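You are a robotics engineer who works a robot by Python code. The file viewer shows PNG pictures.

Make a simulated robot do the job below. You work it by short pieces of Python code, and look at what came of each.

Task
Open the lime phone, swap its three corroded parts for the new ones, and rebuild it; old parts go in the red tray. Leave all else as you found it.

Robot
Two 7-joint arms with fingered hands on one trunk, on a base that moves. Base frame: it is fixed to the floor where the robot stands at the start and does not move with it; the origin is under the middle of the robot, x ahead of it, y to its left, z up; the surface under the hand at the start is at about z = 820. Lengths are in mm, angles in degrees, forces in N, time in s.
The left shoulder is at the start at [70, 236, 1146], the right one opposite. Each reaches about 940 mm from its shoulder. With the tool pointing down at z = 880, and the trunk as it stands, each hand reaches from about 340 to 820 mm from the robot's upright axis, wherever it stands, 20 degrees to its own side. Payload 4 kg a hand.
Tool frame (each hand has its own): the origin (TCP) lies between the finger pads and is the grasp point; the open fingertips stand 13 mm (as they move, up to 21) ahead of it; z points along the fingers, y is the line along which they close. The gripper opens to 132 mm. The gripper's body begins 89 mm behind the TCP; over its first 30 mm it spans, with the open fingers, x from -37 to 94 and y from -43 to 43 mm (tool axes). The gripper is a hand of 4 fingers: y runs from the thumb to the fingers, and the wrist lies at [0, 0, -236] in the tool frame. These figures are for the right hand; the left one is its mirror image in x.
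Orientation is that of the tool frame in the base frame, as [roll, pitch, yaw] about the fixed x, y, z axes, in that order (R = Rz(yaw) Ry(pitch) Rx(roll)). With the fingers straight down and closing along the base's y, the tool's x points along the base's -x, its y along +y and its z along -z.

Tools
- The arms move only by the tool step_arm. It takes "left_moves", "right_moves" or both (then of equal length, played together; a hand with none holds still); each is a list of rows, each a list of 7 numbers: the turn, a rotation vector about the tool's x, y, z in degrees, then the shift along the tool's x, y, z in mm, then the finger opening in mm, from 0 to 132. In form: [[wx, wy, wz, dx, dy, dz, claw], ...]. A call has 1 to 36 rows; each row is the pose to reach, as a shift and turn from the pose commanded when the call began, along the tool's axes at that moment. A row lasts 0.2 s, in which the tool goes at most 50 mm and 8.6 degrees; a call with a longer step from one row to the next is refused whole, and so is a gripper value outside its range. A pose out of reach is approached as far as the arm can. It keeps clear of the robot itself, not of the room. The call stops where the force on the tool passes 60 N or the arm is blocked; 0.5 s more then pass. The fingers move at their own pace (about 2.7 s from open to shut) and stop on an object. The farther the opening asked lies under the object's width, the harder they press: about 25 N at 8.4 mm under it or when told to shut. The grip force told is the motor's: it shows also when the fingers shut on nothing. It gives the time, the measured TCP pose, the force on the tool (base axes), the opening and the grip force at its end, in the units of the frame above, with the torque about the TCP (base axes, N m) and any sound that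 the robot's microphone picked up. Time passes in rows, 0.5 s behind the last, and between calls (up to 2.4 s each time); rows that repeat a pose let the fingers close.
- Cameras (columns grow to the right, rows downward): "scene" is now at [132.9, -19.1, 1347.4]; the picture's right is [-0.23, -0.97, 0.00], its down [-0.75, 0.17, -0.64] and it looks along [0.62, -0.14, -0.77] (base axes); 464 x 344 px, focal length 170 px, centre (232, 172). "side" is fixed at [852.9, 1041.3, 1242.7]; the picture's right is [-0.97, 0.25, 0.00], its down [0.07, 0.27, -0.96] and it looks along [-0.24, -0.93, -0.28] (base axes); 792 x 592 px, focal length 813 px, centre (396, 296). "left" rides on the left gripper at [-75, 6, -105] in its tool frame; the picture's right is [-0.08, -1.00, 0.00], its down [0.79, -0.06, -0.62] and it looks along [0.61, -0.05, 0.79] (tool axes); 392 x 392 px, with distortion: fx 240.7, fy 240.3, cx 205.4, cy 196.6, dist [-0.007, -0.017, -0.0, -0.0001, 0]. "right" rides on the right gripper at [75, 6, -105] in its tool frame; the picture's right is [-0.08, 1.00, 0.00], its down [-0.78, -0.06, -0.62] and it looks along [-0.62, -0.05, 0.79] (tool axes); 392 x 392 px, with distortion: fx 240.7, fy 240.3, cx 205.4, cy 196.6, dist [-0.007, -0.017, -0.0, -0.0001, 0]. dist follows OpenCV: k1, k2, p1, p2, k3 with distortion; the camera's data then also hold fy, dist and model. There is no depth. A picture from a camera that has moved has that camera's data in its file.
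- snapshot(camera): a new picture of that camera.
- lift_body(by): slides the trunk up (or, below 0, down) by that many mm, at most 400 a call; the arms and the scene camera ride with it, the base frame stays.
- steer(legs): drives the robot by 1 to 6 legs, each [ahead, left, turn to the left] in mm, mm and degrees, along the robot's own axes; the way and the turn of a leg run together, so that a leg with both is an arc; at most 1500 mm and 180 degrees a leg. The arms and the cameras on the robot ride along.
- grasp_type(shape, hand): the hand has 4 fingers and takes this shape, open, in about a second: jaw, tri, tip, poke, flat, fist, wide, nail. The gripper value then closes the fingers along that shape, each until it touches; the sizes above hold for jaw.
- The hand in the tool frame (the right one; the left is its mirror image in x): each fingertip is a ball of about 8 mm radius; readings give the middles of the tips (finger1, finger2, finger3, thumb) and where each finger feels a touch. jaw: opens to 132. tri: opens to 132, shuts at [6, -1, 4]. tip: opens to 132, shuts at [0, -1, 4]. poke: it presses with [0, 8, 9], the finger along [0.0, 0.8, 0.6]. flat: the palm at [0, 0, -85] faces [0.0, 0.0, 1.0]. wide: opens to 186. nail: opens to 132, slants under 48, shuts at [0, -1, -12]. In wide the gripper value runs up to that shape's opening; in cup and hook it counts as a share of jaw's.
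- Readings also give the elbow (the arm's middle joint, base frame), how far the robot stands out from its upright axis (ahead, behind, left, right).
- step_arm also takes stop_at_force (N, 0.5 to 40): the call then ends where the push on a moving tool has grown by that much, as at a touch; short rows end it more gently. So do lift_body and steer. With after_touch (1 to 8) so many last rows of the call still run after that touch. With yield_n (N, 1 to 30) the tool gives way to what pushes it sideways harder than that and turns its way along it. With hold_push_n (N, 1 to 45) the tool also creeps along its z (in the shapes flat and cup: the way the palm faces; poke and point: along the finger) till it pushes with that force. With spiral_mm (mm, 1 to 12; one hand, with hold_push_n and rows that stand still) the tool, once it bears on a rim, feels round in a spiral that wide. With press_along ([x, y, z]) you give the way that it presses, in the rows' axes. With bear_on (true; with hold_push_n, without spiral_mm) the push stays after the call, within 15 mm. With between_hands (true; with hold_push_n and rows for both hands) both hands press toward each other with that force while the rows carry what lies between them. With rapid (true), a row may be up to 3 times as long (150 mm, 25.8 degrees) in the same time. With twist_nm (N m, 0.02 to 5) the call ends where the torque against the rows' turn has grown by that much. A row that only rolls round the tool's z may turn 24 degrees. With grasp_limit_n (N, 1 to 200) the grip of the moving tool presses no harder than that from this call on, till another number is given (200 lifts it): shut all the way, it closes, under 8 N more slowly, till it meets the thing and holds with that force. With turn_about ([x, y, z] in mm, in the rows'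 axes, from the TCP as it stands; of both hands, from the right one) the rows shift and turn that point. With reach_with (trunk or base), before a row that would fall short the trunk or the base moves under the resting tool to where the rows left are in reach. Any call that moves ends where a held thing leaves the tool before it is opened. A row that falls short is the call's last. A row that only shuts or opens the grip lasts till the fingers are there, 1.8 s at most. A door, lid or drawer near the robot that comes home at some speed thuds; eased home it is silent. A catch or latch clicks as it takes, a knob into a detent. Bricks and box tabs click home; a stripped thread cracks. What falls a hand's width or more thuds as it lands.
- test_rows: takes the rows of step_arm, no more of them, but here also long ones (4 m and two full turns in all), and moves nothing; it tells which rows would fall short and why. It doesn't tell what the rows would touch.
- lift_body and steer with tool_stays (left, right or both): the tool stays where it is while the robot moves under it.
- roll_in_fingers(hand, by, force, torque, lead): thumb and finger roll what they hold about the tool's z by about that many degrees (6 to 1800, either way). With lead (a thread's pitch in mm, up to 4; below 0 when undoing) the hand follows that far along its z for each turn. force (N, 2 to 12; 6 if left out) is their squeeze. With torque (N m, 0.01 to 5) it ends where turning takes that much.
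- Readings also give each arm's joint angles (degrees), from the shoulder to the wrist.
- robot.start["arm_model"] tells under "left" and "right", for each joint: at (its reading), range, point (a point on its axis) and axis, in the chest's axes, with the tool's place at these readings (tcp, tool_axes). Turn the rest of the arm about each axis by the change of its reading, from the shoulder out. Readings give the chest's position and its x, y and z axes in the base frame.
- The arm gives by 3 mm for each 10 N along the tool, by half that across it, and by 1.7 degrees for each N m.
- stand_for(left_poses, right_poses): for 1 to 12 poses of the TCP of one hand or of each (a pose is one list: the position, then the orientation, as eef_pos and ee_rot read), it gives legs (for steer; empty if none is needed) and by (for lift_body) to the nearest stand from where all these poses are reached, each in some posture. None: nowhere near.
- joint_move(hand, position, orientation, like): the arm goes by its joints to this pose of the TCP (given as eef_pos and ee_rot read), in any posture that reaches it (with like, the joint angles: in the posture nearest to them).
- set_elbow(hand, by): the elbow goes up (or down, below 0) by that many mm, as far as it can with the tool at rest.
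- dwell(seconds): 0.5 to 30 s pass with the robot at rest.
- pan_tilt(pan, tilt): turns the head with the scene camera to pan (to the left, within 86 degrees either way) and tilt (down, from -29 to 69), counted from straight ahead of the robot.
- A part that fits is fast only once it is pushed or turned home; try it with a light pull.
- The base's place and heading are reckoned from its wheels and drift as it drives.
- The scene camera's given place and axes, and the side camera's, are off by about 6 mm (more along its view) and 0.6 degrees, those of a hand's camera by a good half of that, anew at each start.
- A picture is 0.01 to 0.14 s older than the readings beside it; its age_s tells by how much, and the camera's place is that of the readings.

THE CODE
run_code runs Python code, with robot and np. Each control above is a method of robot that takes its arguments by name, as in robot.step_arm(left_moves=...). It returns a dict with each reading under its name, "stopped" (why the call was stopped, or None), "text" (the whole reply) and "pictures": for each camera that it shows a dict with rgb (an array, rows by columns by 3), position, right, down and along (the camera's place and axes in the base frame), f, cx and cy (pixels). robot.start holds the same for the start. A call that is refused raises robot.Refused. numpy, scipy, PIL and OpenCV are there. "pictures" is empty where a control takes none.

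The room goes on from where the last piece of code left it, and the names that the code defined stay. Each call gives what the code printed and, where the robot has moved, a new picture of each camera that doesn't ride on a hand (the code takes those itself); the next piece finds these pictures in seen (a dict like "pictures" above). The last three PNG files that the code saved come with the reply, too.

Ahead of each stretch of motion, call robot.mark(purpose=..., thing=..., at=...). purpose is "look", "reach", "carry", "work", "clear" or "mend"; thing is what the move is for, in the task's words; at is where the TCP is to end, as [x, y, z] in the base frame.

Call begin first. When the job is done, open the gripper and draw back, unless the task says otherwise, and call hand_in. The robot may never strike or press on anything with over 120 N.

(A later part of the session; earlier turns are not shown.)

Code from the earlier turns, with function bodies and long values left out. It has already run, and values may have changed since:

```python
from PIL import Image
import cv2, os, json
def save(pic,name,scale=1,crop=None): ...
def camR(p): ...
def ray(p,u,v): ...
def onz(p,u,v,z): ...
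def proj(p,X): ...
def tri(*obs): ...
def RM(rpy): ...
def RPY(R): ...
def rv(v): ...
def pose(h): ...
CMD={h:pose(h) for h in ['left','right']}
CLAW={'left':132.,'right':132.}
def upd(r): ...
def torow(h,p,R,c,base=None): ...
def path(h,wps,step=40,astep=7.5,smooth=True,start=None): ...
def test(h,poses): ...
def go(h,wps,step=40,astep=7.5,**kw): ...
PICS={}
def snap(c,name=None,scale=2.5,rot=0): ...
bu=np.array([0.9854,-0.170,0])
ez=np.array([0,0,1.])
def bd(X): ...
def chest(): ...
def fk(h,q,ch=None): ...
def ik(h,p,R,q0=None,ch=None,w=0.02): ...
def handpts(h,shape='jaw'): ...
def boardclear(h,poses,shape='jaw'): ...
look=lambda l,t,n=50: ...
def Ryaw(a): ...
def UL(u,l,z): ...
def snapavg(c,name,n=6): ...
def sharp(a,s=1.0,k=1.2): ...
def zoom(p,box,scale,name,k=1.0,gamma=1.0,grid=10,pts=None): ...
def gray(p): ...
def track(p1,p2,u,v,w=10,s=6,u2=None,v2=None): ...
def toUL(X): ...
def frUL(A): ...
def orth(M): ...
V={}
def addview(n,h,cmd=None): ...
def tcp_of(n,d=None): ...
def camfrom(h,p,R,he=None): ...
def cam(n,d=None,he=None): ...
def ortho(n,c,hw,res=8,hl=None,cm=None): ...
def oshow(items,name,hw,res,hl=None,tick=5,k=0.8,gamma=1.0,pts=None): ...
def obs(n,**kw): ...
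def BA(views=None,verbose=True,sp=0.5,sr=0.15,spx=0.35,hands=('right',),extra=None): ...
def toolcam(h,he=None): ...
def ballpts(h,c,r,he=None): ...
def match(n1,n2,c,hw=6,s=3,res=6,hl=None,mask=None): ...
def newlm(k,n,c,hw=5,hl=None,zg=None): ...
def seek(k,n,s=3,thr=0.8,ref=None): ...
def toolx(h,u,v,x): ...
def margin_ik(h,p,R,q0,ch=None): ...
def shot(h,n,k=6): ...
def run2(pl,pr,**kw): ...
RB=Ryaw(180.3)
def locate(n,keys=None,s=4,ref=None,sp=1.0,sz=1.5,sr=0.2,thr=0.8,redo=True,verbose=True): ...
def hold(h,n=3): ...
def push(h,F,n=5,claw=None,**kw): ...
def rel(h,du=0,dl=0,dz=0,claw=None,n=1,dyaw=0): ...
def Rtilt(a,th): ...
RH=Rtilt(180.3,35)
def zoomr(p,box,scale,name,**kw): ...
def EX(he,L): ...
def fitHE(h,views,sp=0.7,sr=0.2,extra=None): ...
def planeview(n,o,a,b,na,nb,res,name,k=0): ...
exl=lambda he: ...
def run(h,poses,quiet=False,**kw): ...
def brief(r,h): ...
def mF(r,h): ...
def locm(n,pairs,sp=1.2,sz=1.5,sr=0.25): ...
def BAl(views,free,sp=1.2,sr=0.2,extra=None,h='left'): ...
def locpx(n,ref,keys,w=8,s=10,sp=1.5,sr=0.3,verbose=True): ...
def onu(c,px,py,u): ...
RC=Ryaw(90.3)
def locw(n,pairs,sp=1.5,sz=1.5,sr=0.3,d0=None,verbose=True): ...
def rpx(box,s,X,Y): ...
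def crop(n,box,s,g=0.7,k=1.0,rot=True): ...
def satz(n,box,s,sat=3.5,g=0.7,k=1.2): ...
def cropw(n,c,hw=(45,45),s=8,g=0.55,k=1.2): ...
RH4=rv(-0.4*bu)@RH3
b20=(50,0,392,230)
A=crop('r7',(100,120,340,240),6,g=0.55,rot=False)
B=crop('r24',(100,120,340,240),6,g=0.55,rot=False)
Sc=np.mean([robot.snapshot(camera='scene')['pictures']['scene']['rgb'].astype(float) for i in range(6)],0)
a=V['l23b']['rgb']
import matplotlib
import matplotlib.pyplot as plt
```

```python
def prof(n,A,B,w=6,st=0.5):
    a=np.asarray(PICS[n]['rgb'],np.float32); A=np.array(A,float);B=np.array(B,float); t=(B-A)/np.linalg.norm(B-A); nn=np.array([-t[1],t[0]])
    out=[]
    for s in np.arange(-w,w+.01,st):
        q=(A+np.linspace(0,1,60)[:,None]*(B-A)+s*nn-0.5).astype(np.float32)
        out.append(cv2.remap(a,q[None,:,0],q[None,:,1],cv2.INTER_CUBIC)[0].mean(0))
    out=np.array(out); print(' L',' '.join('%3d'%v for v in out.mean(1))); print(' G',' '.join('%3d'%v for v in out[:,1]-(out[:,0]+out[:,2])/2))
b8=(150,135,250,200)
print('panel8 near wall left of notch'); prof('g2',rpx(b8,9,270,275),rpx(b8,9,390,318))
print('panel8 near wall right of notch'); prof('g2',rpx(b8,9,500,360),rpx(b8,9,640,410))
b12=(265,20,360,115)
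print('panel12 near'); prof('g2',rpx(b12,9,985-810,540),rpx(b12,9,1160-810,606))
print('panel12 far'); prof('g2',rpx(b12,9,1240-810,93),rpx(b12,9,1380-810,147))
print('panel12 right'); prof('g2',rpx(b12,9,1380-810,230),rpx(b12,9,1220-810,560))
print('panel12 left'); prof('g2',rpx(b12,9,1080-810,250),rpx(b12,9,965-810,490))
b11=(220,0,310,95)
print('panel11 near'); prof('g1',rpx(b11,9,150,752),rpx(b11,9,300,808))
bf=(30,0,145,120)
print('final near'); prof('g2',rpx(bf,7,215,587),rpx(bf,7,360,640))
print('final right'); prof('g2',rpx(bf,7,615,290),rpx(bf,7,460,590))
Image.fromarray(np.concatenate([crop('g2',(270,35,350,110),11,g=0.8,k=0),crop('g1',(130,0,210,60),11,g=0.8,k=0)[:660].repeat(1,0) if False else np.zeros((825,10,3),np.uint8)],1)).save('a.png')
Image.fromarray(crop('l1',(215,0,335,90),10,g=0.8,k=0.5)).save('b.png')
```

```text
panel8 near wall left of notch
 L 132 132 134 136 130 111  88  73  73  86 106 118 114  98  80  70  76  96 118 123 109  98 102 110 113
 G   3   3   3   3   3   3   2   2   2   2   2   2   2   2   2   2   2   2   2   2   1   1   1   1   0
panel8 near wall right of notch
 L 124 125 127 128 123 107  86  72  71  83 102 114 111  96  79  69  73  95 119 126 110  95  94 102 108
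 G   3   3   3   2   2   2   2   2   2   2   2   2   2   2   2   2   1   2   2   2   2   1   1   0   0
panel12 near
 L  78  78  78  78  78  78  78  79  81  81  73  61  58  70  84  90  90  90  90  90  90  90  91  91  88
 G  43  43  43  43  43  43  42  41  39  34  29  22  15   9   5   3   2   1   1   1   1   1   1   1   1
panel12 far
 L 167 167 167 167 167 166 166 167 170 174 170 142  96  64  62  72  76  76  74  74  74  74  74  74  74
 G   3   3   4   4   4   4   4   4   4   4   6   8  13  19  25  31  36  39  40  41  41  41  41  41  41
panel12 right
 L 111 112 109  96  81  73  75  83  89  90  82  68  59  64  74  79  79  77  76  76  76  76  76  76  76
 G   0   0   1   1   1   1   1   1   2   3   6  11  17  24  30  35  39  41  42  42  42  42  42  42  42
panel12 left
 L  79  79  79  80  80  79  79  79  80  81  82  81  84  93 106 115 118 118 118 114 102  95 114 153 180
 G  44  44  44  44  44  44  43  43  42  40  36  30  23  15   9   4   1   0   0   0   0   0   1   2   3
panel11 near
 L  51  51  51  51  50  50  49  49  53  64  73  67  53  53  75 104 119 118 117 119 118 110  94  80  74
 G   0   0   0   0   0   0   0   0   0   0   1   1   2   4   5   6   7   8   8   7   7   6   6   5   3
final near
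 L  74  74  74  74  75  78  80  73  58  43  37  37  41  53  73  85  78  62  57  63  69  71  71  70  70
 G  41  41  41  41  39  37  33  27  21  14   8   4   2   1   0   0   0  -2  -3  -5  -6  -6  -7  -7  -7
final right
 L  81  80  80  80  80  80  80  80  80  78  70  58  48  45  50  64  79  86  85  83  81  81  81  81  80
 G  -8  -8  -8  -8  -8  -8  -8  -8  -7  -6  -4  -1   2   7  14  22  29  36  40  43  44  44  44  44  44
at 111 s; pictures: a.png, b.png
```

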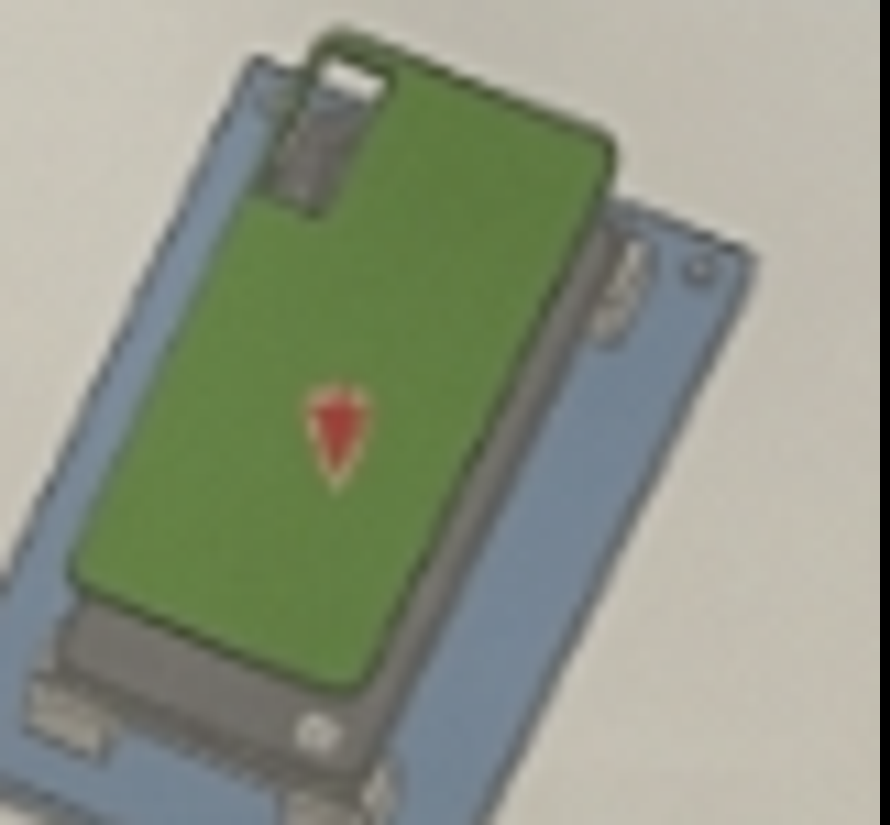

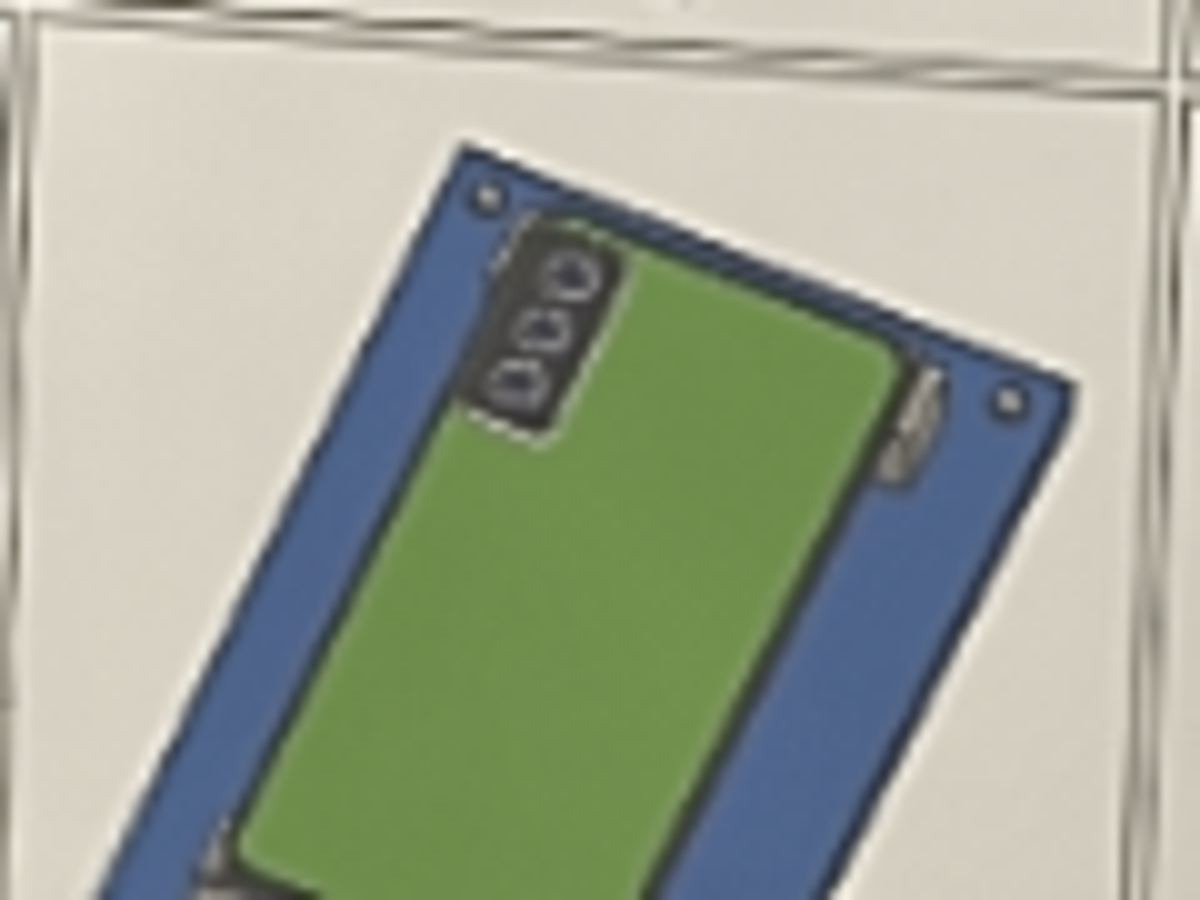

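```python
def blob(n,c,r=3.6):
    q=proj(cam(n),frUL(np.array(c,float)))[0]; a=np.asarray(V[n]['rgb'],float); x,y=int(q[0]),int(q[1]); W=14
    s=a[y-W:y+W+1,x-W:x+W+1]; big=cv2.resize(s.astype(np.float32),None,fx=8,fy=8,interpolation=cv2.INTER_CUBIC)
    f=big[...,2]; hi=np.percentile(f,97); lo=np.percentile(f,40); m=(f>(hi+lo)/2).astype(np.uint8)
    nl,lab,st,cen=cv2.connectedComponentsWithStats(m); k=1+np.argmin([np.hypot(*(cen[i]-W*8-4))-0.002*st[i,4] for i in range(1,nl)])
    return np.array([x-W+(cen[k][0]+.5)/8,y-W+(cen[k][1]+.5)/8]),st[k,4]/64
ob=[]
for n in ['r25','r29','r30','r31','r32']:
    q,ar=blob(n,(65,27,855)); print(n,q.round(1),ar,[toUL(onz(cam(n),*q,z)).round(1)[:2] for z in (854,855,856)])
oshow([(n,(62,27,856.7)) for n in ['r25','r29','r32']],'a',22,13,hl=16,tick=2,gamma=0.6)
oshow([(n,(62,27,856.7)) for n in ['l17','l19','r30']],'b',22,13,hl=16,tick=2,gamma=0.6)
print(robot.start['text'][:1500] if 'text' in robot.start else robot.start.keys())
```

```text
r25 [130.5  96.8] 165.15625 [array([65. , 27.5]), array([65.3, 27.2]), array([65.5, 26.8])]
r29 [133.1  99.5] 178.0625 [array([65.3, 27.5]), array([65.5, 27.2]), array([65.8, 26.9])]
r30 [149.7 135.7] 90.25 [array([65.2, 27.4]), array([65.6, 27.2]), array([66.1, 26.9])]
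r31 [308.1 154. ] 79.78125 [array([65.3, 27.9]), array([65.7, 27.3]), array([66.1, 26.7])]
r32 [289.6 155.3] 78.578125 [array([65.4, 28. ]), array([65.8, 27.4]), array([66.1, 26.9])]
t: 0.0
left_eef_pos: [470.8, 116.8, 976.3]
left_ee_rot: [180.0, -0.2, 180.0]
left_contact_force: [0.5, 0.1, 0.8]
left_moment: [0.0, -0.05, 0.02]
left_width: 131.6
left_gripper_force: 0.1
left_shape: jaw
left_fingertips: [[-22.7, 74.2, 5.2], [-0.2, 73.9, 5.2], [23.0, 74.6, 5.1], [-0.1, -76.0, 4.2]]
left_joint angles: [120.1, 29.5, -101.8, 111.5, -83.7, 25.4, -99.3]
left_elbow: [350.1, 377.7, 1300.3]
right_eef_pos: [463.8, -337.9, 975.7]
right_ee_rot: [-180.0, 0.0, 180.0]
right_contact_force: [0.6, 0.4, 0.2]
right_moment: [0.03, 0.0, -0.02]
right_width: 132.0
right_gripper_force: 0.0
right_shape: jaw
right_fingertips: [[23.6, 74.9, 4.9], [0.1, 73.7, 4.8], [-22.6, 74.0, 4.5], [-0.7, -74.4, 3.5]]
right_joint angles: [-24.7, 136.5, 26.1, 116.6, -62.7, 32.9, 55.7]
right_elbow: [204.3, -464.6, 1370.3]
trunk travel left (down, up): [-625.0, 315.0]
robot x, y, heading: [-0.9, -0.1, -0.1]
stands out: [571.0, 288.0, 448.0, 550.0]
chest position: [2.6, 0.2, 1145.7]
chest axes: [[1.0, 0.0, -0.0032], [0.0, 1.0, 0.0007], [0.0032, -0.0007, 1.0]]
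head pan, tilt: [-13.0, 50.2]
at 111 s; pictures: a.png, b.png
```

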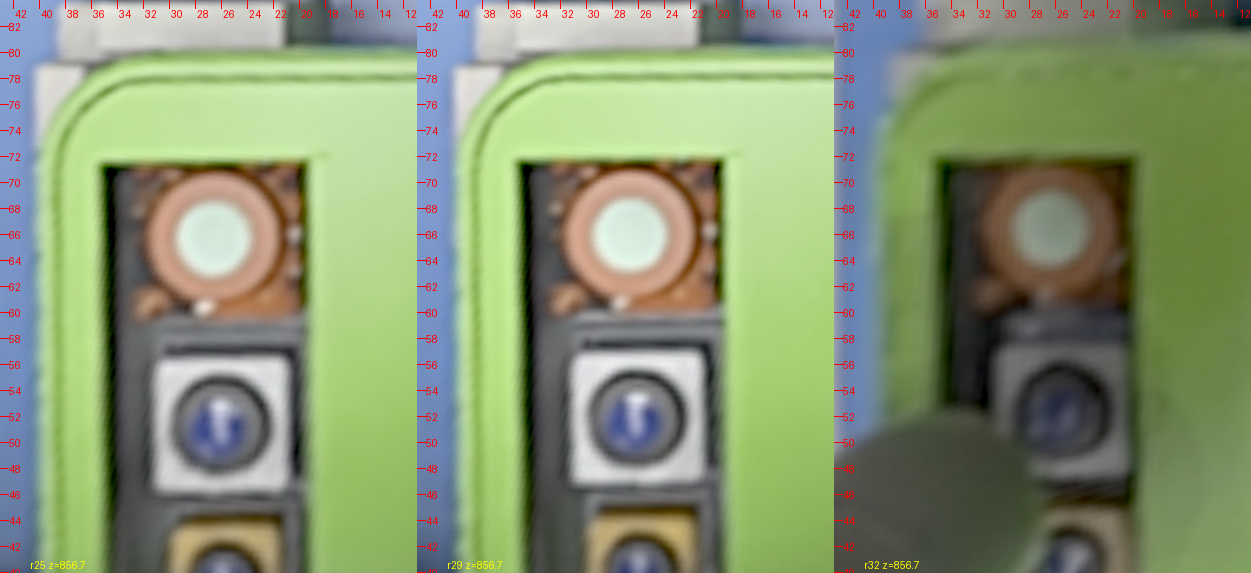

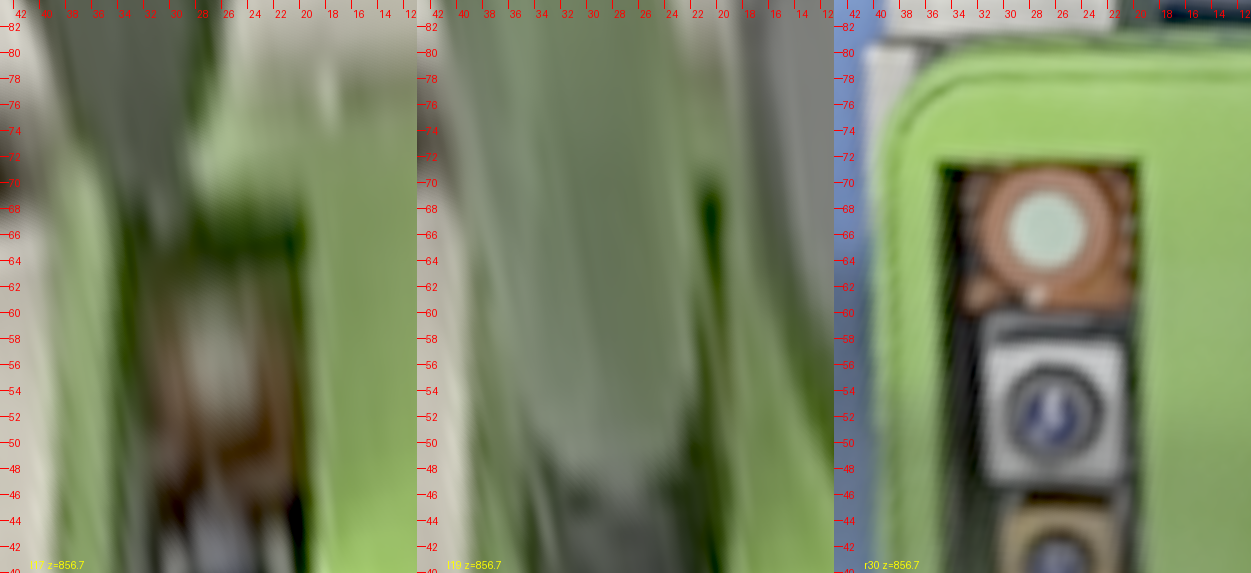

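```python
robot.mark(purpose='work',thing='rim of the midframe and back cover (pinch)',at=UL(-10.6,0.2,856.9).tolist())
RH5=rv(-0.6*bu)@RH4; p=UL(-10.6,0.2,856.9)
r=run('left',[(CMD['left'][0],RH4,79),(p,RH5,79),(p,RH5,79),(p,RH5,58),(p,RH5,58),(p,RH5,58)],grasp_limit_n=18)
print(r['left_fingertips'],r['left_moment'])
shot('left','l24'); zoomr('l24',(50,0,392,230),4,'a',gamma=0.8,grid=20)
```

```text
left t 114.5 stop None UL [-13.6  -0.8 858.7] cmd [-10.6   0.2 856.9] rot [177.8, -34.9, -8.2] F [-1.9, 0.3, 0.3] w 70.5 g 18.2
    left_mean force: [-0.25, 0.04, 0.04] | left_touch: [-, [0.0, 37.9, 5.7], -, [0.3, -38.8, 4.4]] | right_mean force: [0.42, -1.4, 27.81] | right_still pressing with: 29 | right_touch: [-, [0.3, 63.7, 10.7], -, -]
[[-22.5, 80.8, 2.3], [-0.2, 43.0, 5.1], [22.3, 80.9, 4.0], [0.1, -46.2, 2.9]] [0.07, 0.0, 0.03]
at 114 s; pictures: scene, side, a.png
```

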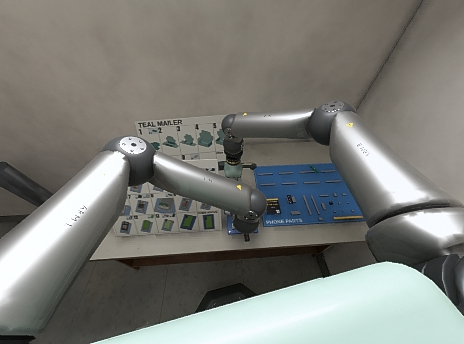

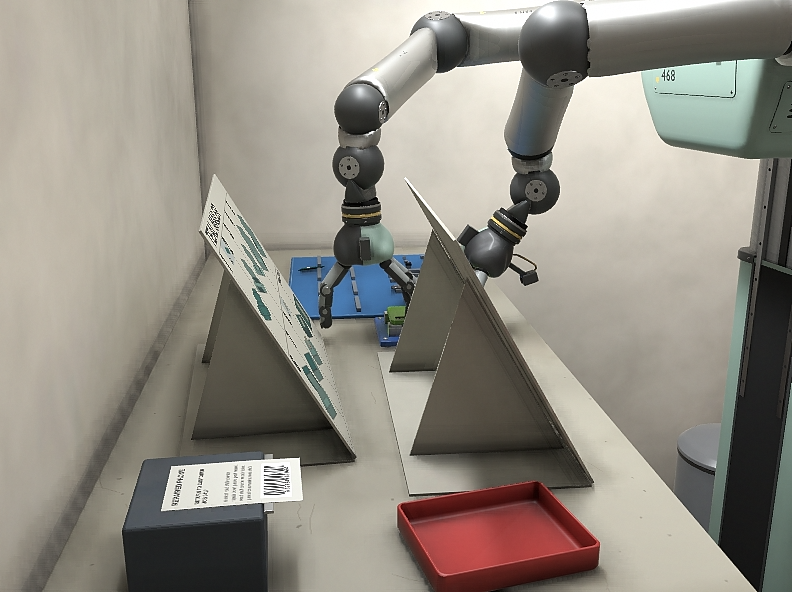

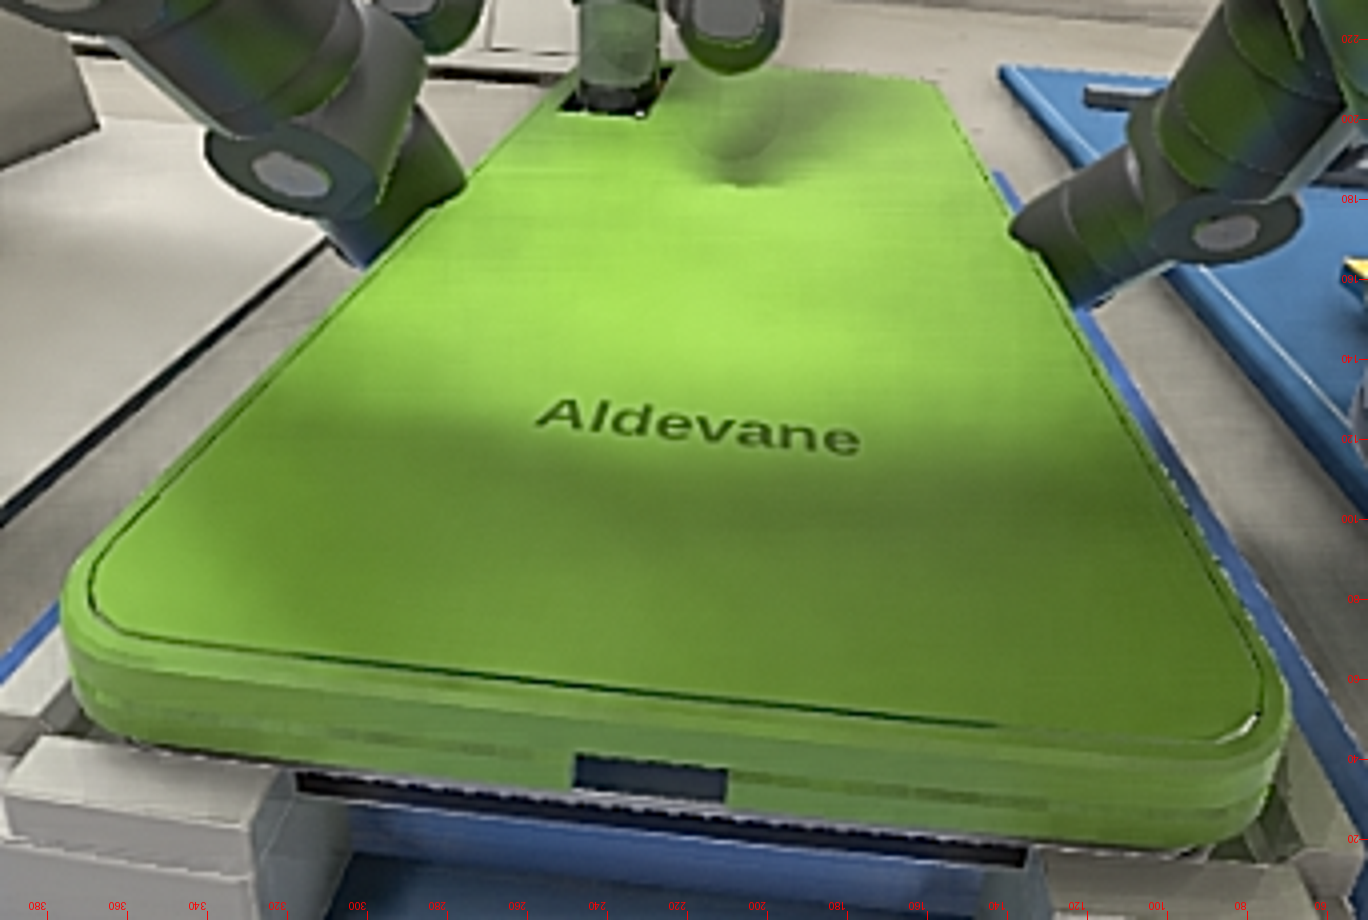

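```python
robot.mark(purpose='work',thing='midframe and back cover (pull)',at=UL(-10.6,0.2,861.4).tolist())
p0,R0=CMD['left']
ps=[(p0+ez*4.5*s,rv(1.6*s*bu)@R0,58) for s in (0.25,0.5,0.75,1,1,1)]
r=run('left',ps)
print(r['left_fingertips'],r['left_moment'],r['right_contact_force'],toUL(np.array(r['right_eef_pos'])))
shot('left','l25'); zoomr('l25',(50,0,392,230),4,'a',gamma=0.8,grid=20)
```

```text
left t 116.2 stop None UL [-12.4  -0.3 863.8] cmd [-10.6   0.2 861.4] rot [179.5, -35.2, -9.4] F [-2.3, 0.3, -0.6] w 81.1 g 18.0
    left_mean force: [-2.01, 0.16, -3.69] | left_touch: [-, [-1.0, 37.8, 5.1], -, [0.2, -38.3, 4.5]] | right_mean force: [-0.09, -1.07, 27.48] | right_still pressing with: 29 | right_touch: [-, [0.6, 63.9, 8.9], -, -] | heard: pop
[[-22.8, 79.2, 3.8], [-0.2, 43.0, 5.1], [22.6, 78.5, 2.9], [0.7, -45.6, 3.9]] [0.03, 0.06, -0.04] [-1.2, -1.1, 27.3] [112.22  27.68 859.6 ]
at 116 s; pictures: scene, side, a.png
```

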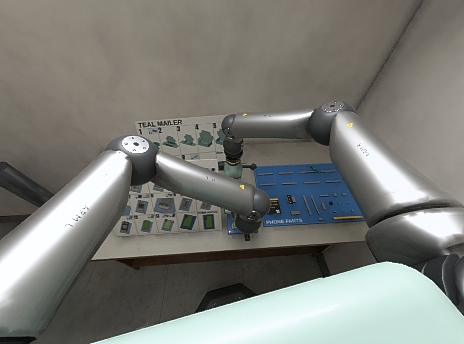

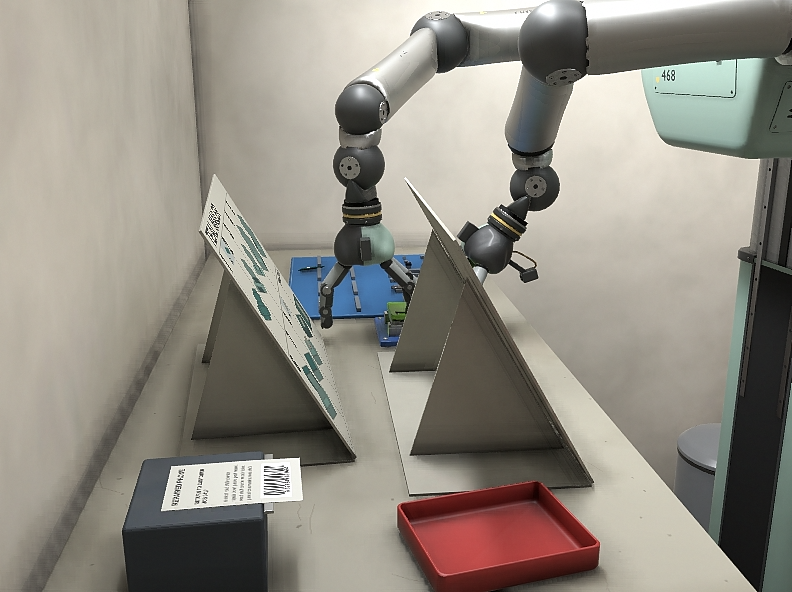

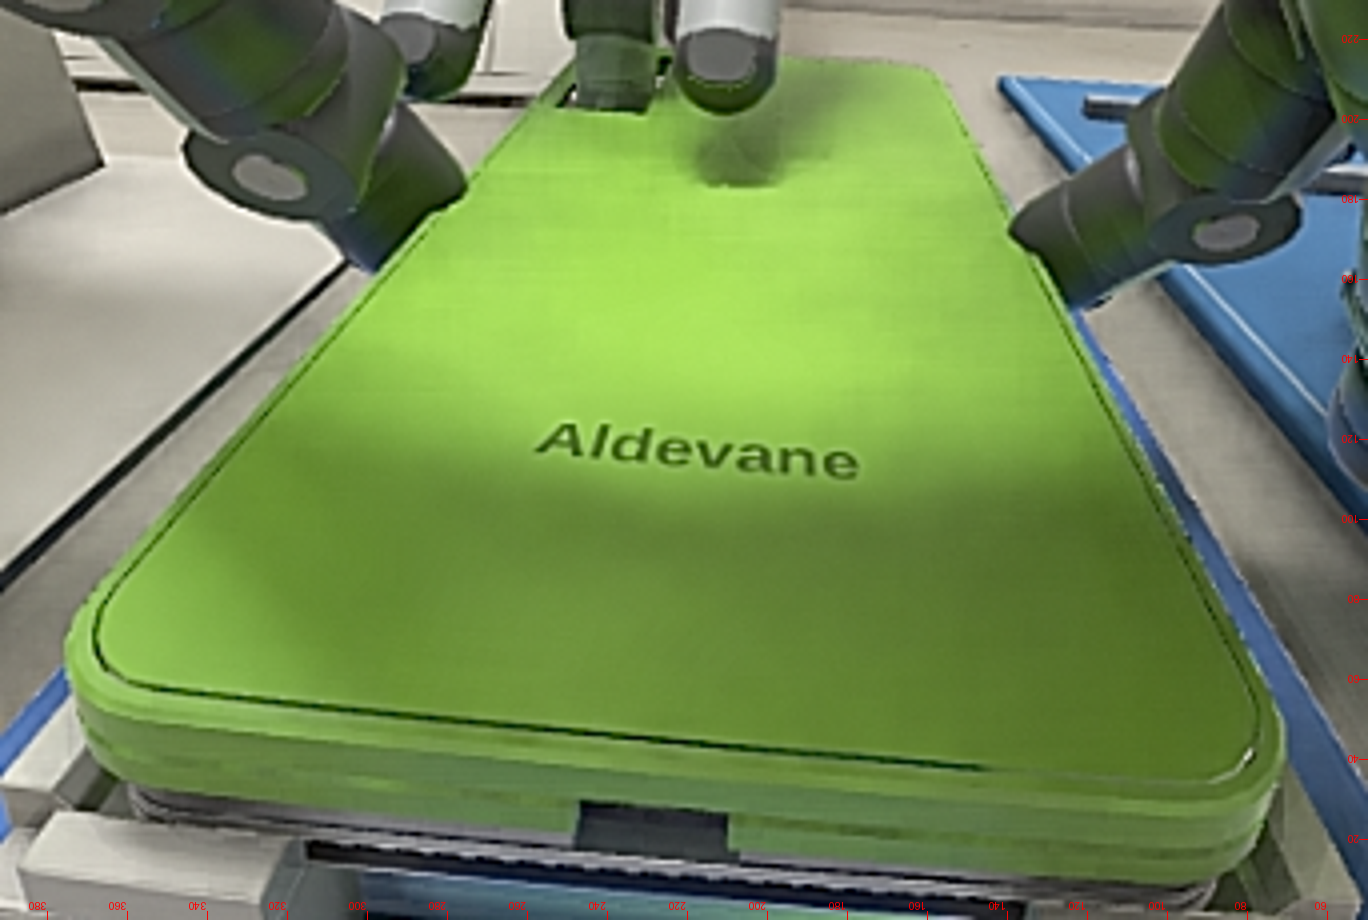

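```python
robot.mark(purpose='clear',thing='lime phone (finger out of the camera window)',at=UL(114.5,27.4,884).tolist())
r=go('right',[(UL(114.5,27.4,884),RC,108)],step=9)
brief(r,'left')
robot.mark(purpose='reach',thing='back cover (pass it from the left hand to the right)',at=UL(-4,-0.5,884).tolist())
pL,RL=CMD['left']; pl=[(pL-ez*1.5,RL,58),(pL-ez*3,RL,58),(pL-ez*3,RL,58),(pL-ez*3,RL,84),(pL-ez*3,RL,90)]
CL=CLAW['left']; CLAW['left']=90
pl+=path('left',[(UL(-25,0.3,880),RL,92),(UL(-78,0,905),RH,80)],step=20,start=(pL-ez*3,RL)); CLAW['left']=CL
pr=path('right',[(UL(100,20,895),Ryaw(115),98),(UL(55,5,897),Ryaw(165),92),(UL(10,-0.5,890),RB,92),(UL(-4,-0.5,884),RB,92)],step=16,astep=7.5)
pr=hold('right',1)+pr
print(len(pl),len(pr))
for i in range(len(pr)): print(i,toUL(pl[min(i,len(pl)-1)][0]).round(0),toUL(pr[i][0]).round(0))
shot('left','l26'); zoomr('l26',(50,0,392,230),4,'a',gamma=0.8,grid=20)
```

```text
right t 117.7 stop None UL [114.1  27.  878.9] cmd [114.5  27.4 884. ] rot [-180.0, 0.1, -99.7] F [0.8, -0.5, -1.2] w 105.9 g 0.0
    left_touch: [-, [-0.1, 37.9, 5.3], -, [-0.1, -39.1, 4.3]] | heard: pop
left t 117.7 stop None UL [-12.2  -0.3 863.4] cmd [-10.6   0.2 861.4] rot [179.5, -35.0, -9.5] F [-2.5, -1.1, -1.4] w 81.1 g 17.8
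    left_touch: [-, [-0.1, 37.9, 5.3], -, [-0.1, -39.1, 4.3]] | heard: pop
11 16
0 [-11.   0. 860.] [114.  27. 884.]
1 [-11.   0. 858.] [112.  26. 886.]
2 [-11.   0. 858.] [108.  24. 889.]
3 [-11.   0. 858.] [104.  22. 892.]
4 [-11.   0. 858.] [ 99.  20. 895.]
5 [-15.   0. 865.] [ 92.  17. 895.]
6 [-25.   0. 880.] [ 86.  15. 896.]
7 [-40.   0. 887.] [ 79.  13. 896.]
8 [-55.   0. 894.] [ 72.  11. 896.]
9 [-70.   0. 901.] [ 66.   9. 897.]
10 [-78.   0. 905.] [ 59.   6. 897.]
11 [-78.   0. 905.] [ 49.   4. 896.]
12 [-78.   0. 905.] [ 34.   2. 894.]
13 [-78.   0. 905.] [ 18.   1. 891.]
14 [-78.   0. 905.] [  3.  -0. 887.]
15 [-78.   0. 905.] [ -4.  -0. 884.]
at 118 s; pictures: scene, side, a.png
```

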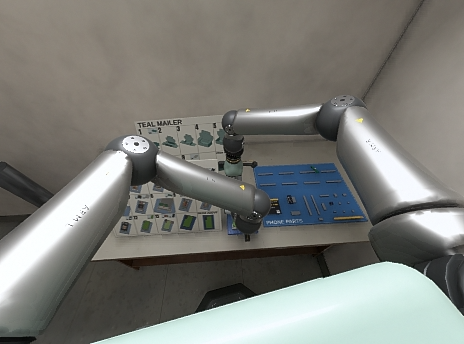

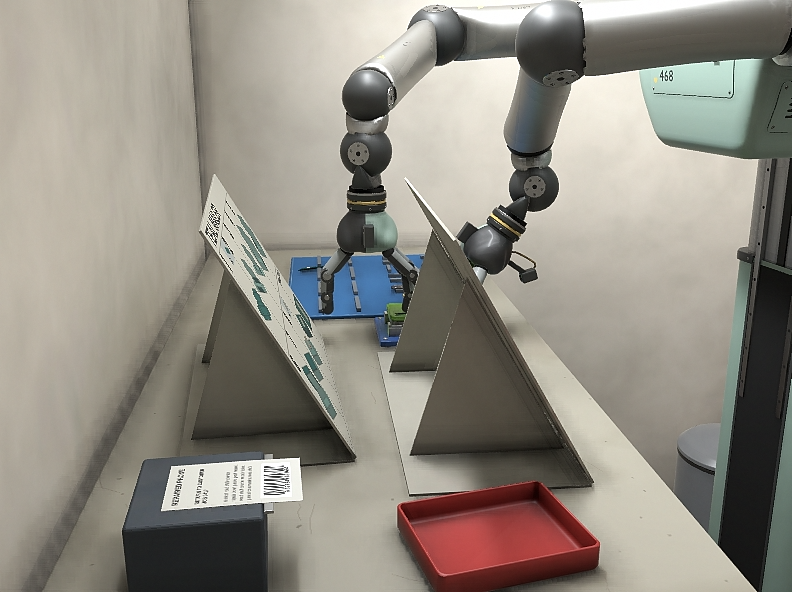

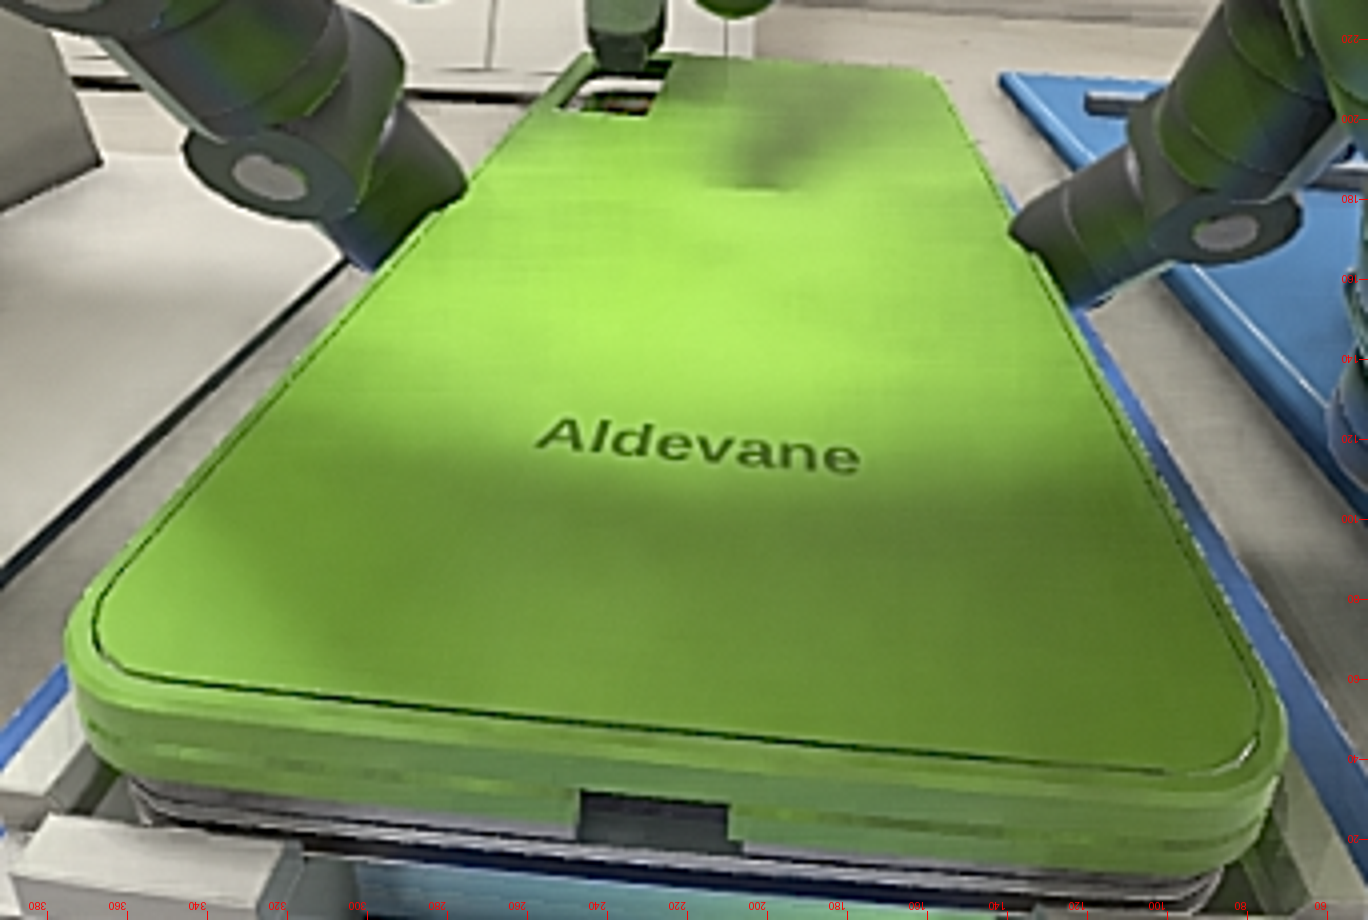

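```python
shot('right','r37',k=10); zoom('r37',(220,0,392,220),6,'a',gamma=0.7,grid=20)
A=crop('l25',(215,190,270,225),14,g=0.7); B=crop('l26',(215,190,270,225),14,g=0.7)
Image.fromarray(np.concatenate([A,B],1)).save('b.png')
S=np.mean([robot.snapshot(camera='side')['pictures']['side']['rgb'].astype(float) for i in range(8)],0); PICS['S2']={'rgb':S}
Image.fromarray(np.concatenate([crop('S',(370,285,420,350),14,g=0.8,rot=False),crop('S2',(370,285,420,350),14,g=0.8,rot=False)],1)).save('c.png')
```

```text
at 118 s; pictures: a.png, b.png, c.png
```

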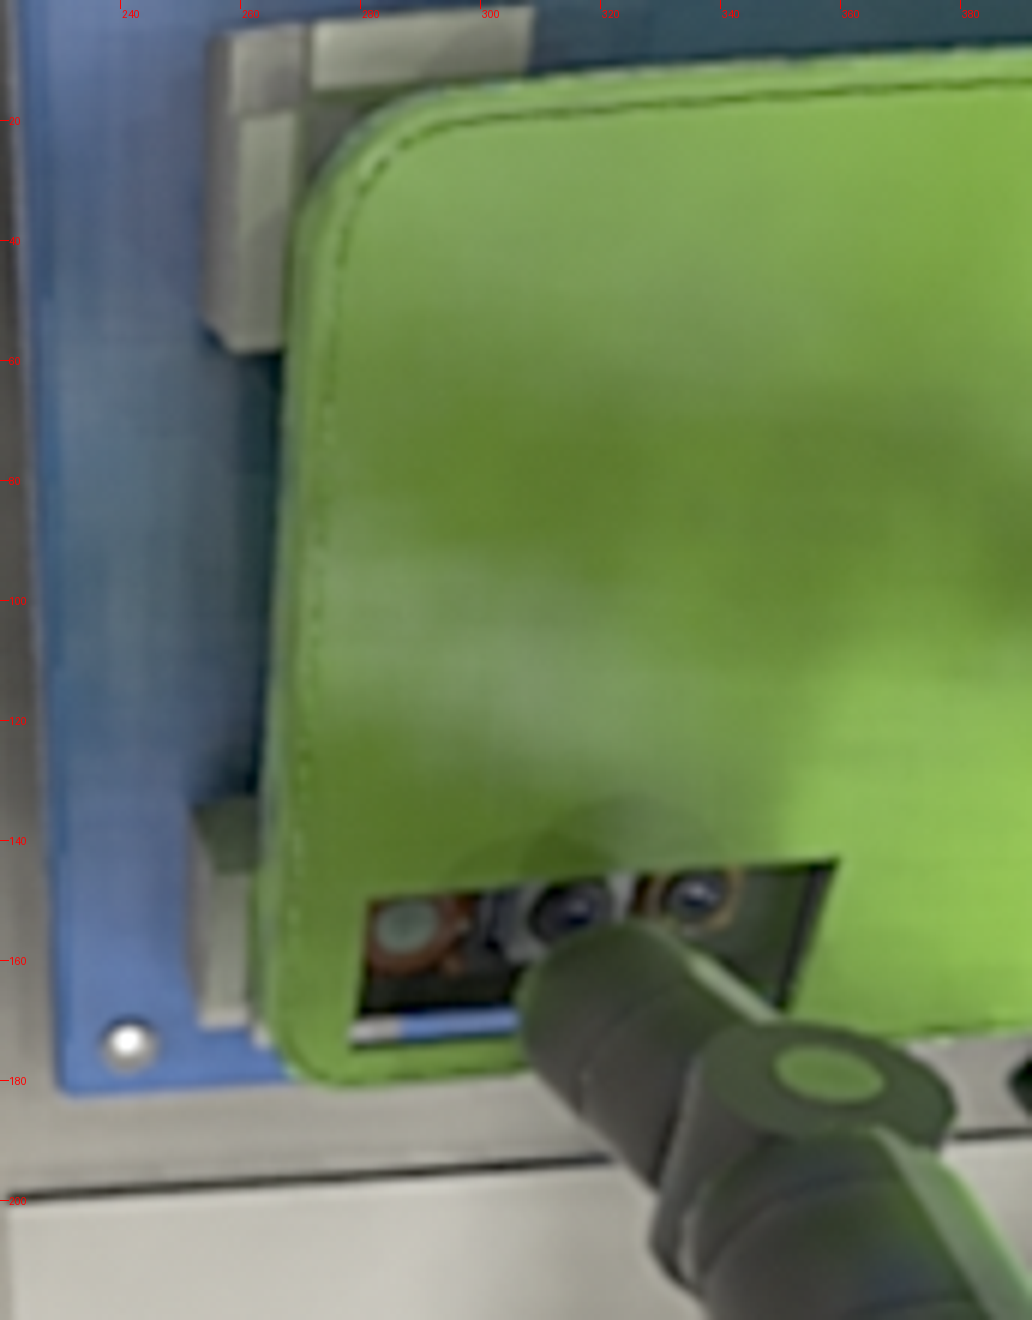

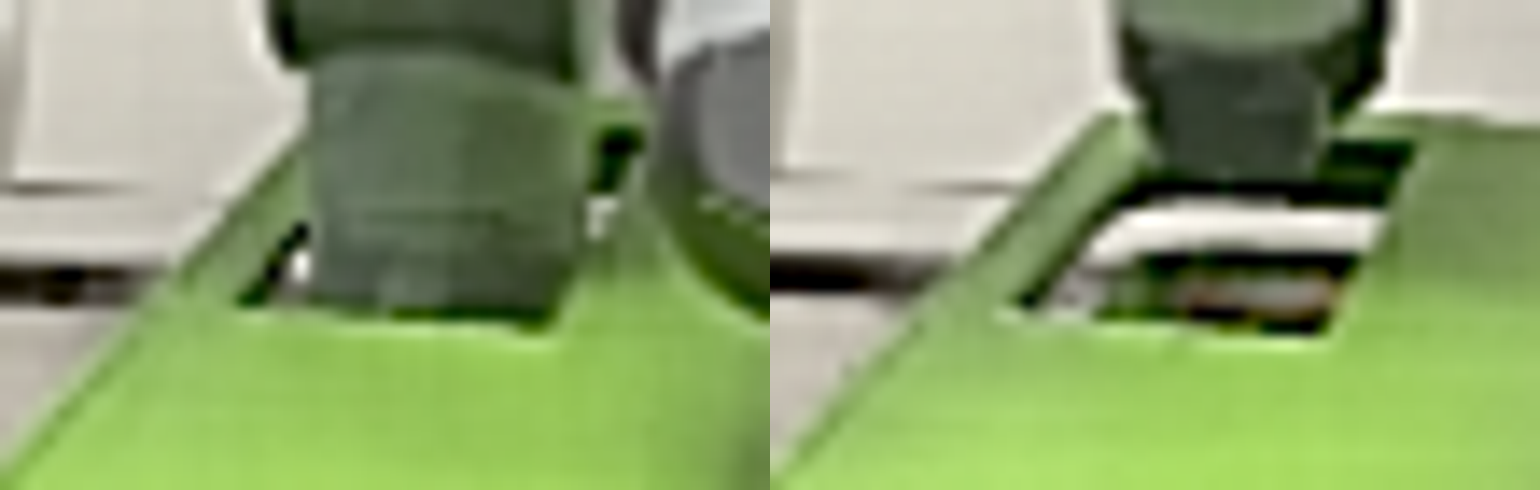

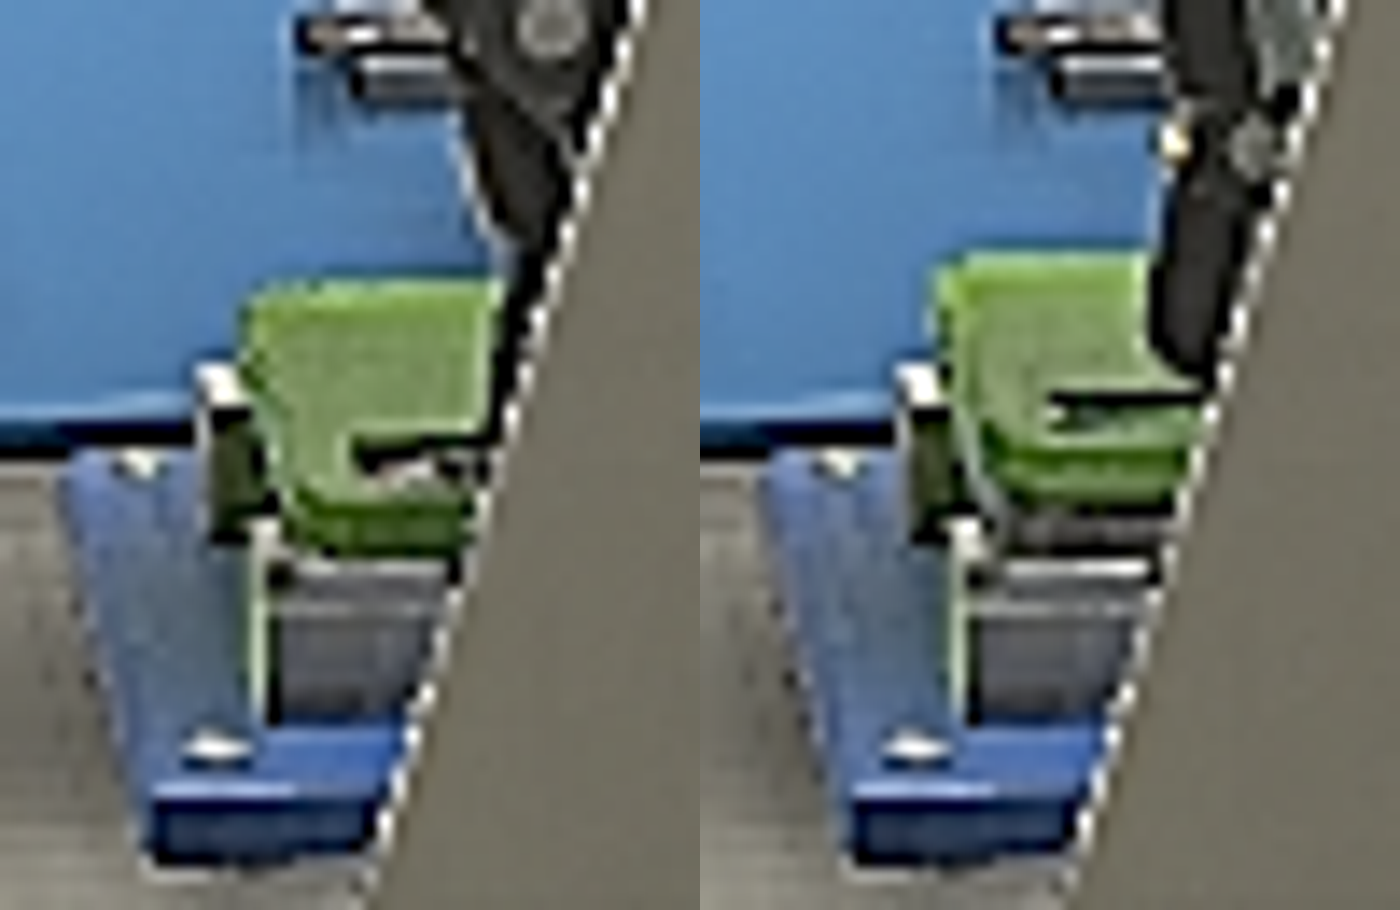

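```python
CMD['right']=(UL(114.5,27.4,877),CMD['right'][1]); V['r37']['cmd']=CMD['right']
robot.mark(purpose='reach',thing='back cover (pass it from the left hand to the right)',at=UL(-4,-0.5,884).tolist())
pL,RL=CMD['left']; pd=pL-ez*3.2-bu*0.5; Rd=rv(-1.0*bu)@RL
pl=[(pL-ez*1.6-bu*0.5,rv(-0.5*bu)@RL,58),(pd,Rd,58),(pd,Rd,58),(pd,Rd,86),(pd,Rd,92),(pd,Rd,92)]
CL=CLAW['left']; CLAW['left']=92
pl+=path('left',[(UL(-25,0.3,880),Rd,92),(UL(-78,0,905),RH,80)],step=20,start=(pd,Rd)); CLAW['left']=CL
pr=path('right',[(UL(112,26,888),Ryaw(97),104),(UL(100,20,895),Ryaw(120),98),(UL(55,5,897),Ryaw(168),92),(UL(10,-0.5,890),RB,92),(UL(-4,-0.5,884),RB,92)],step=16,astep=7.5)
pr=hold('right',1)+pr
print(len(pl),len(pr))
r=run2(pl,pr)
shot('left','l27'); zoomr('l27',(0,0,392,392),3,'a',gamma=0.8,grid=20)
shot('right','r38'); zoom('r38',(0,0,392,392),3,'b',gamma=0.8,grid=20)
```

```text
12 17
left t 122.2 stop None UL [-79.   -0.  906.2] cmd [-78.   0. 905.] rot [180.0, -35.1, -9.4] F [-0.2, -0.5, -0.6] w 80.1 g 0.1
right t 122.2 stop None UL [ -4.5  -1.6 886.7] cmd [ -4.   -0.5 884. ] rot [-180.0, 0.2, -9.7] F [-0.6, 0.4, -0.6] w 92.7 g 0.1
at 122 s; pictures: scene, side, a.png, b.png
```

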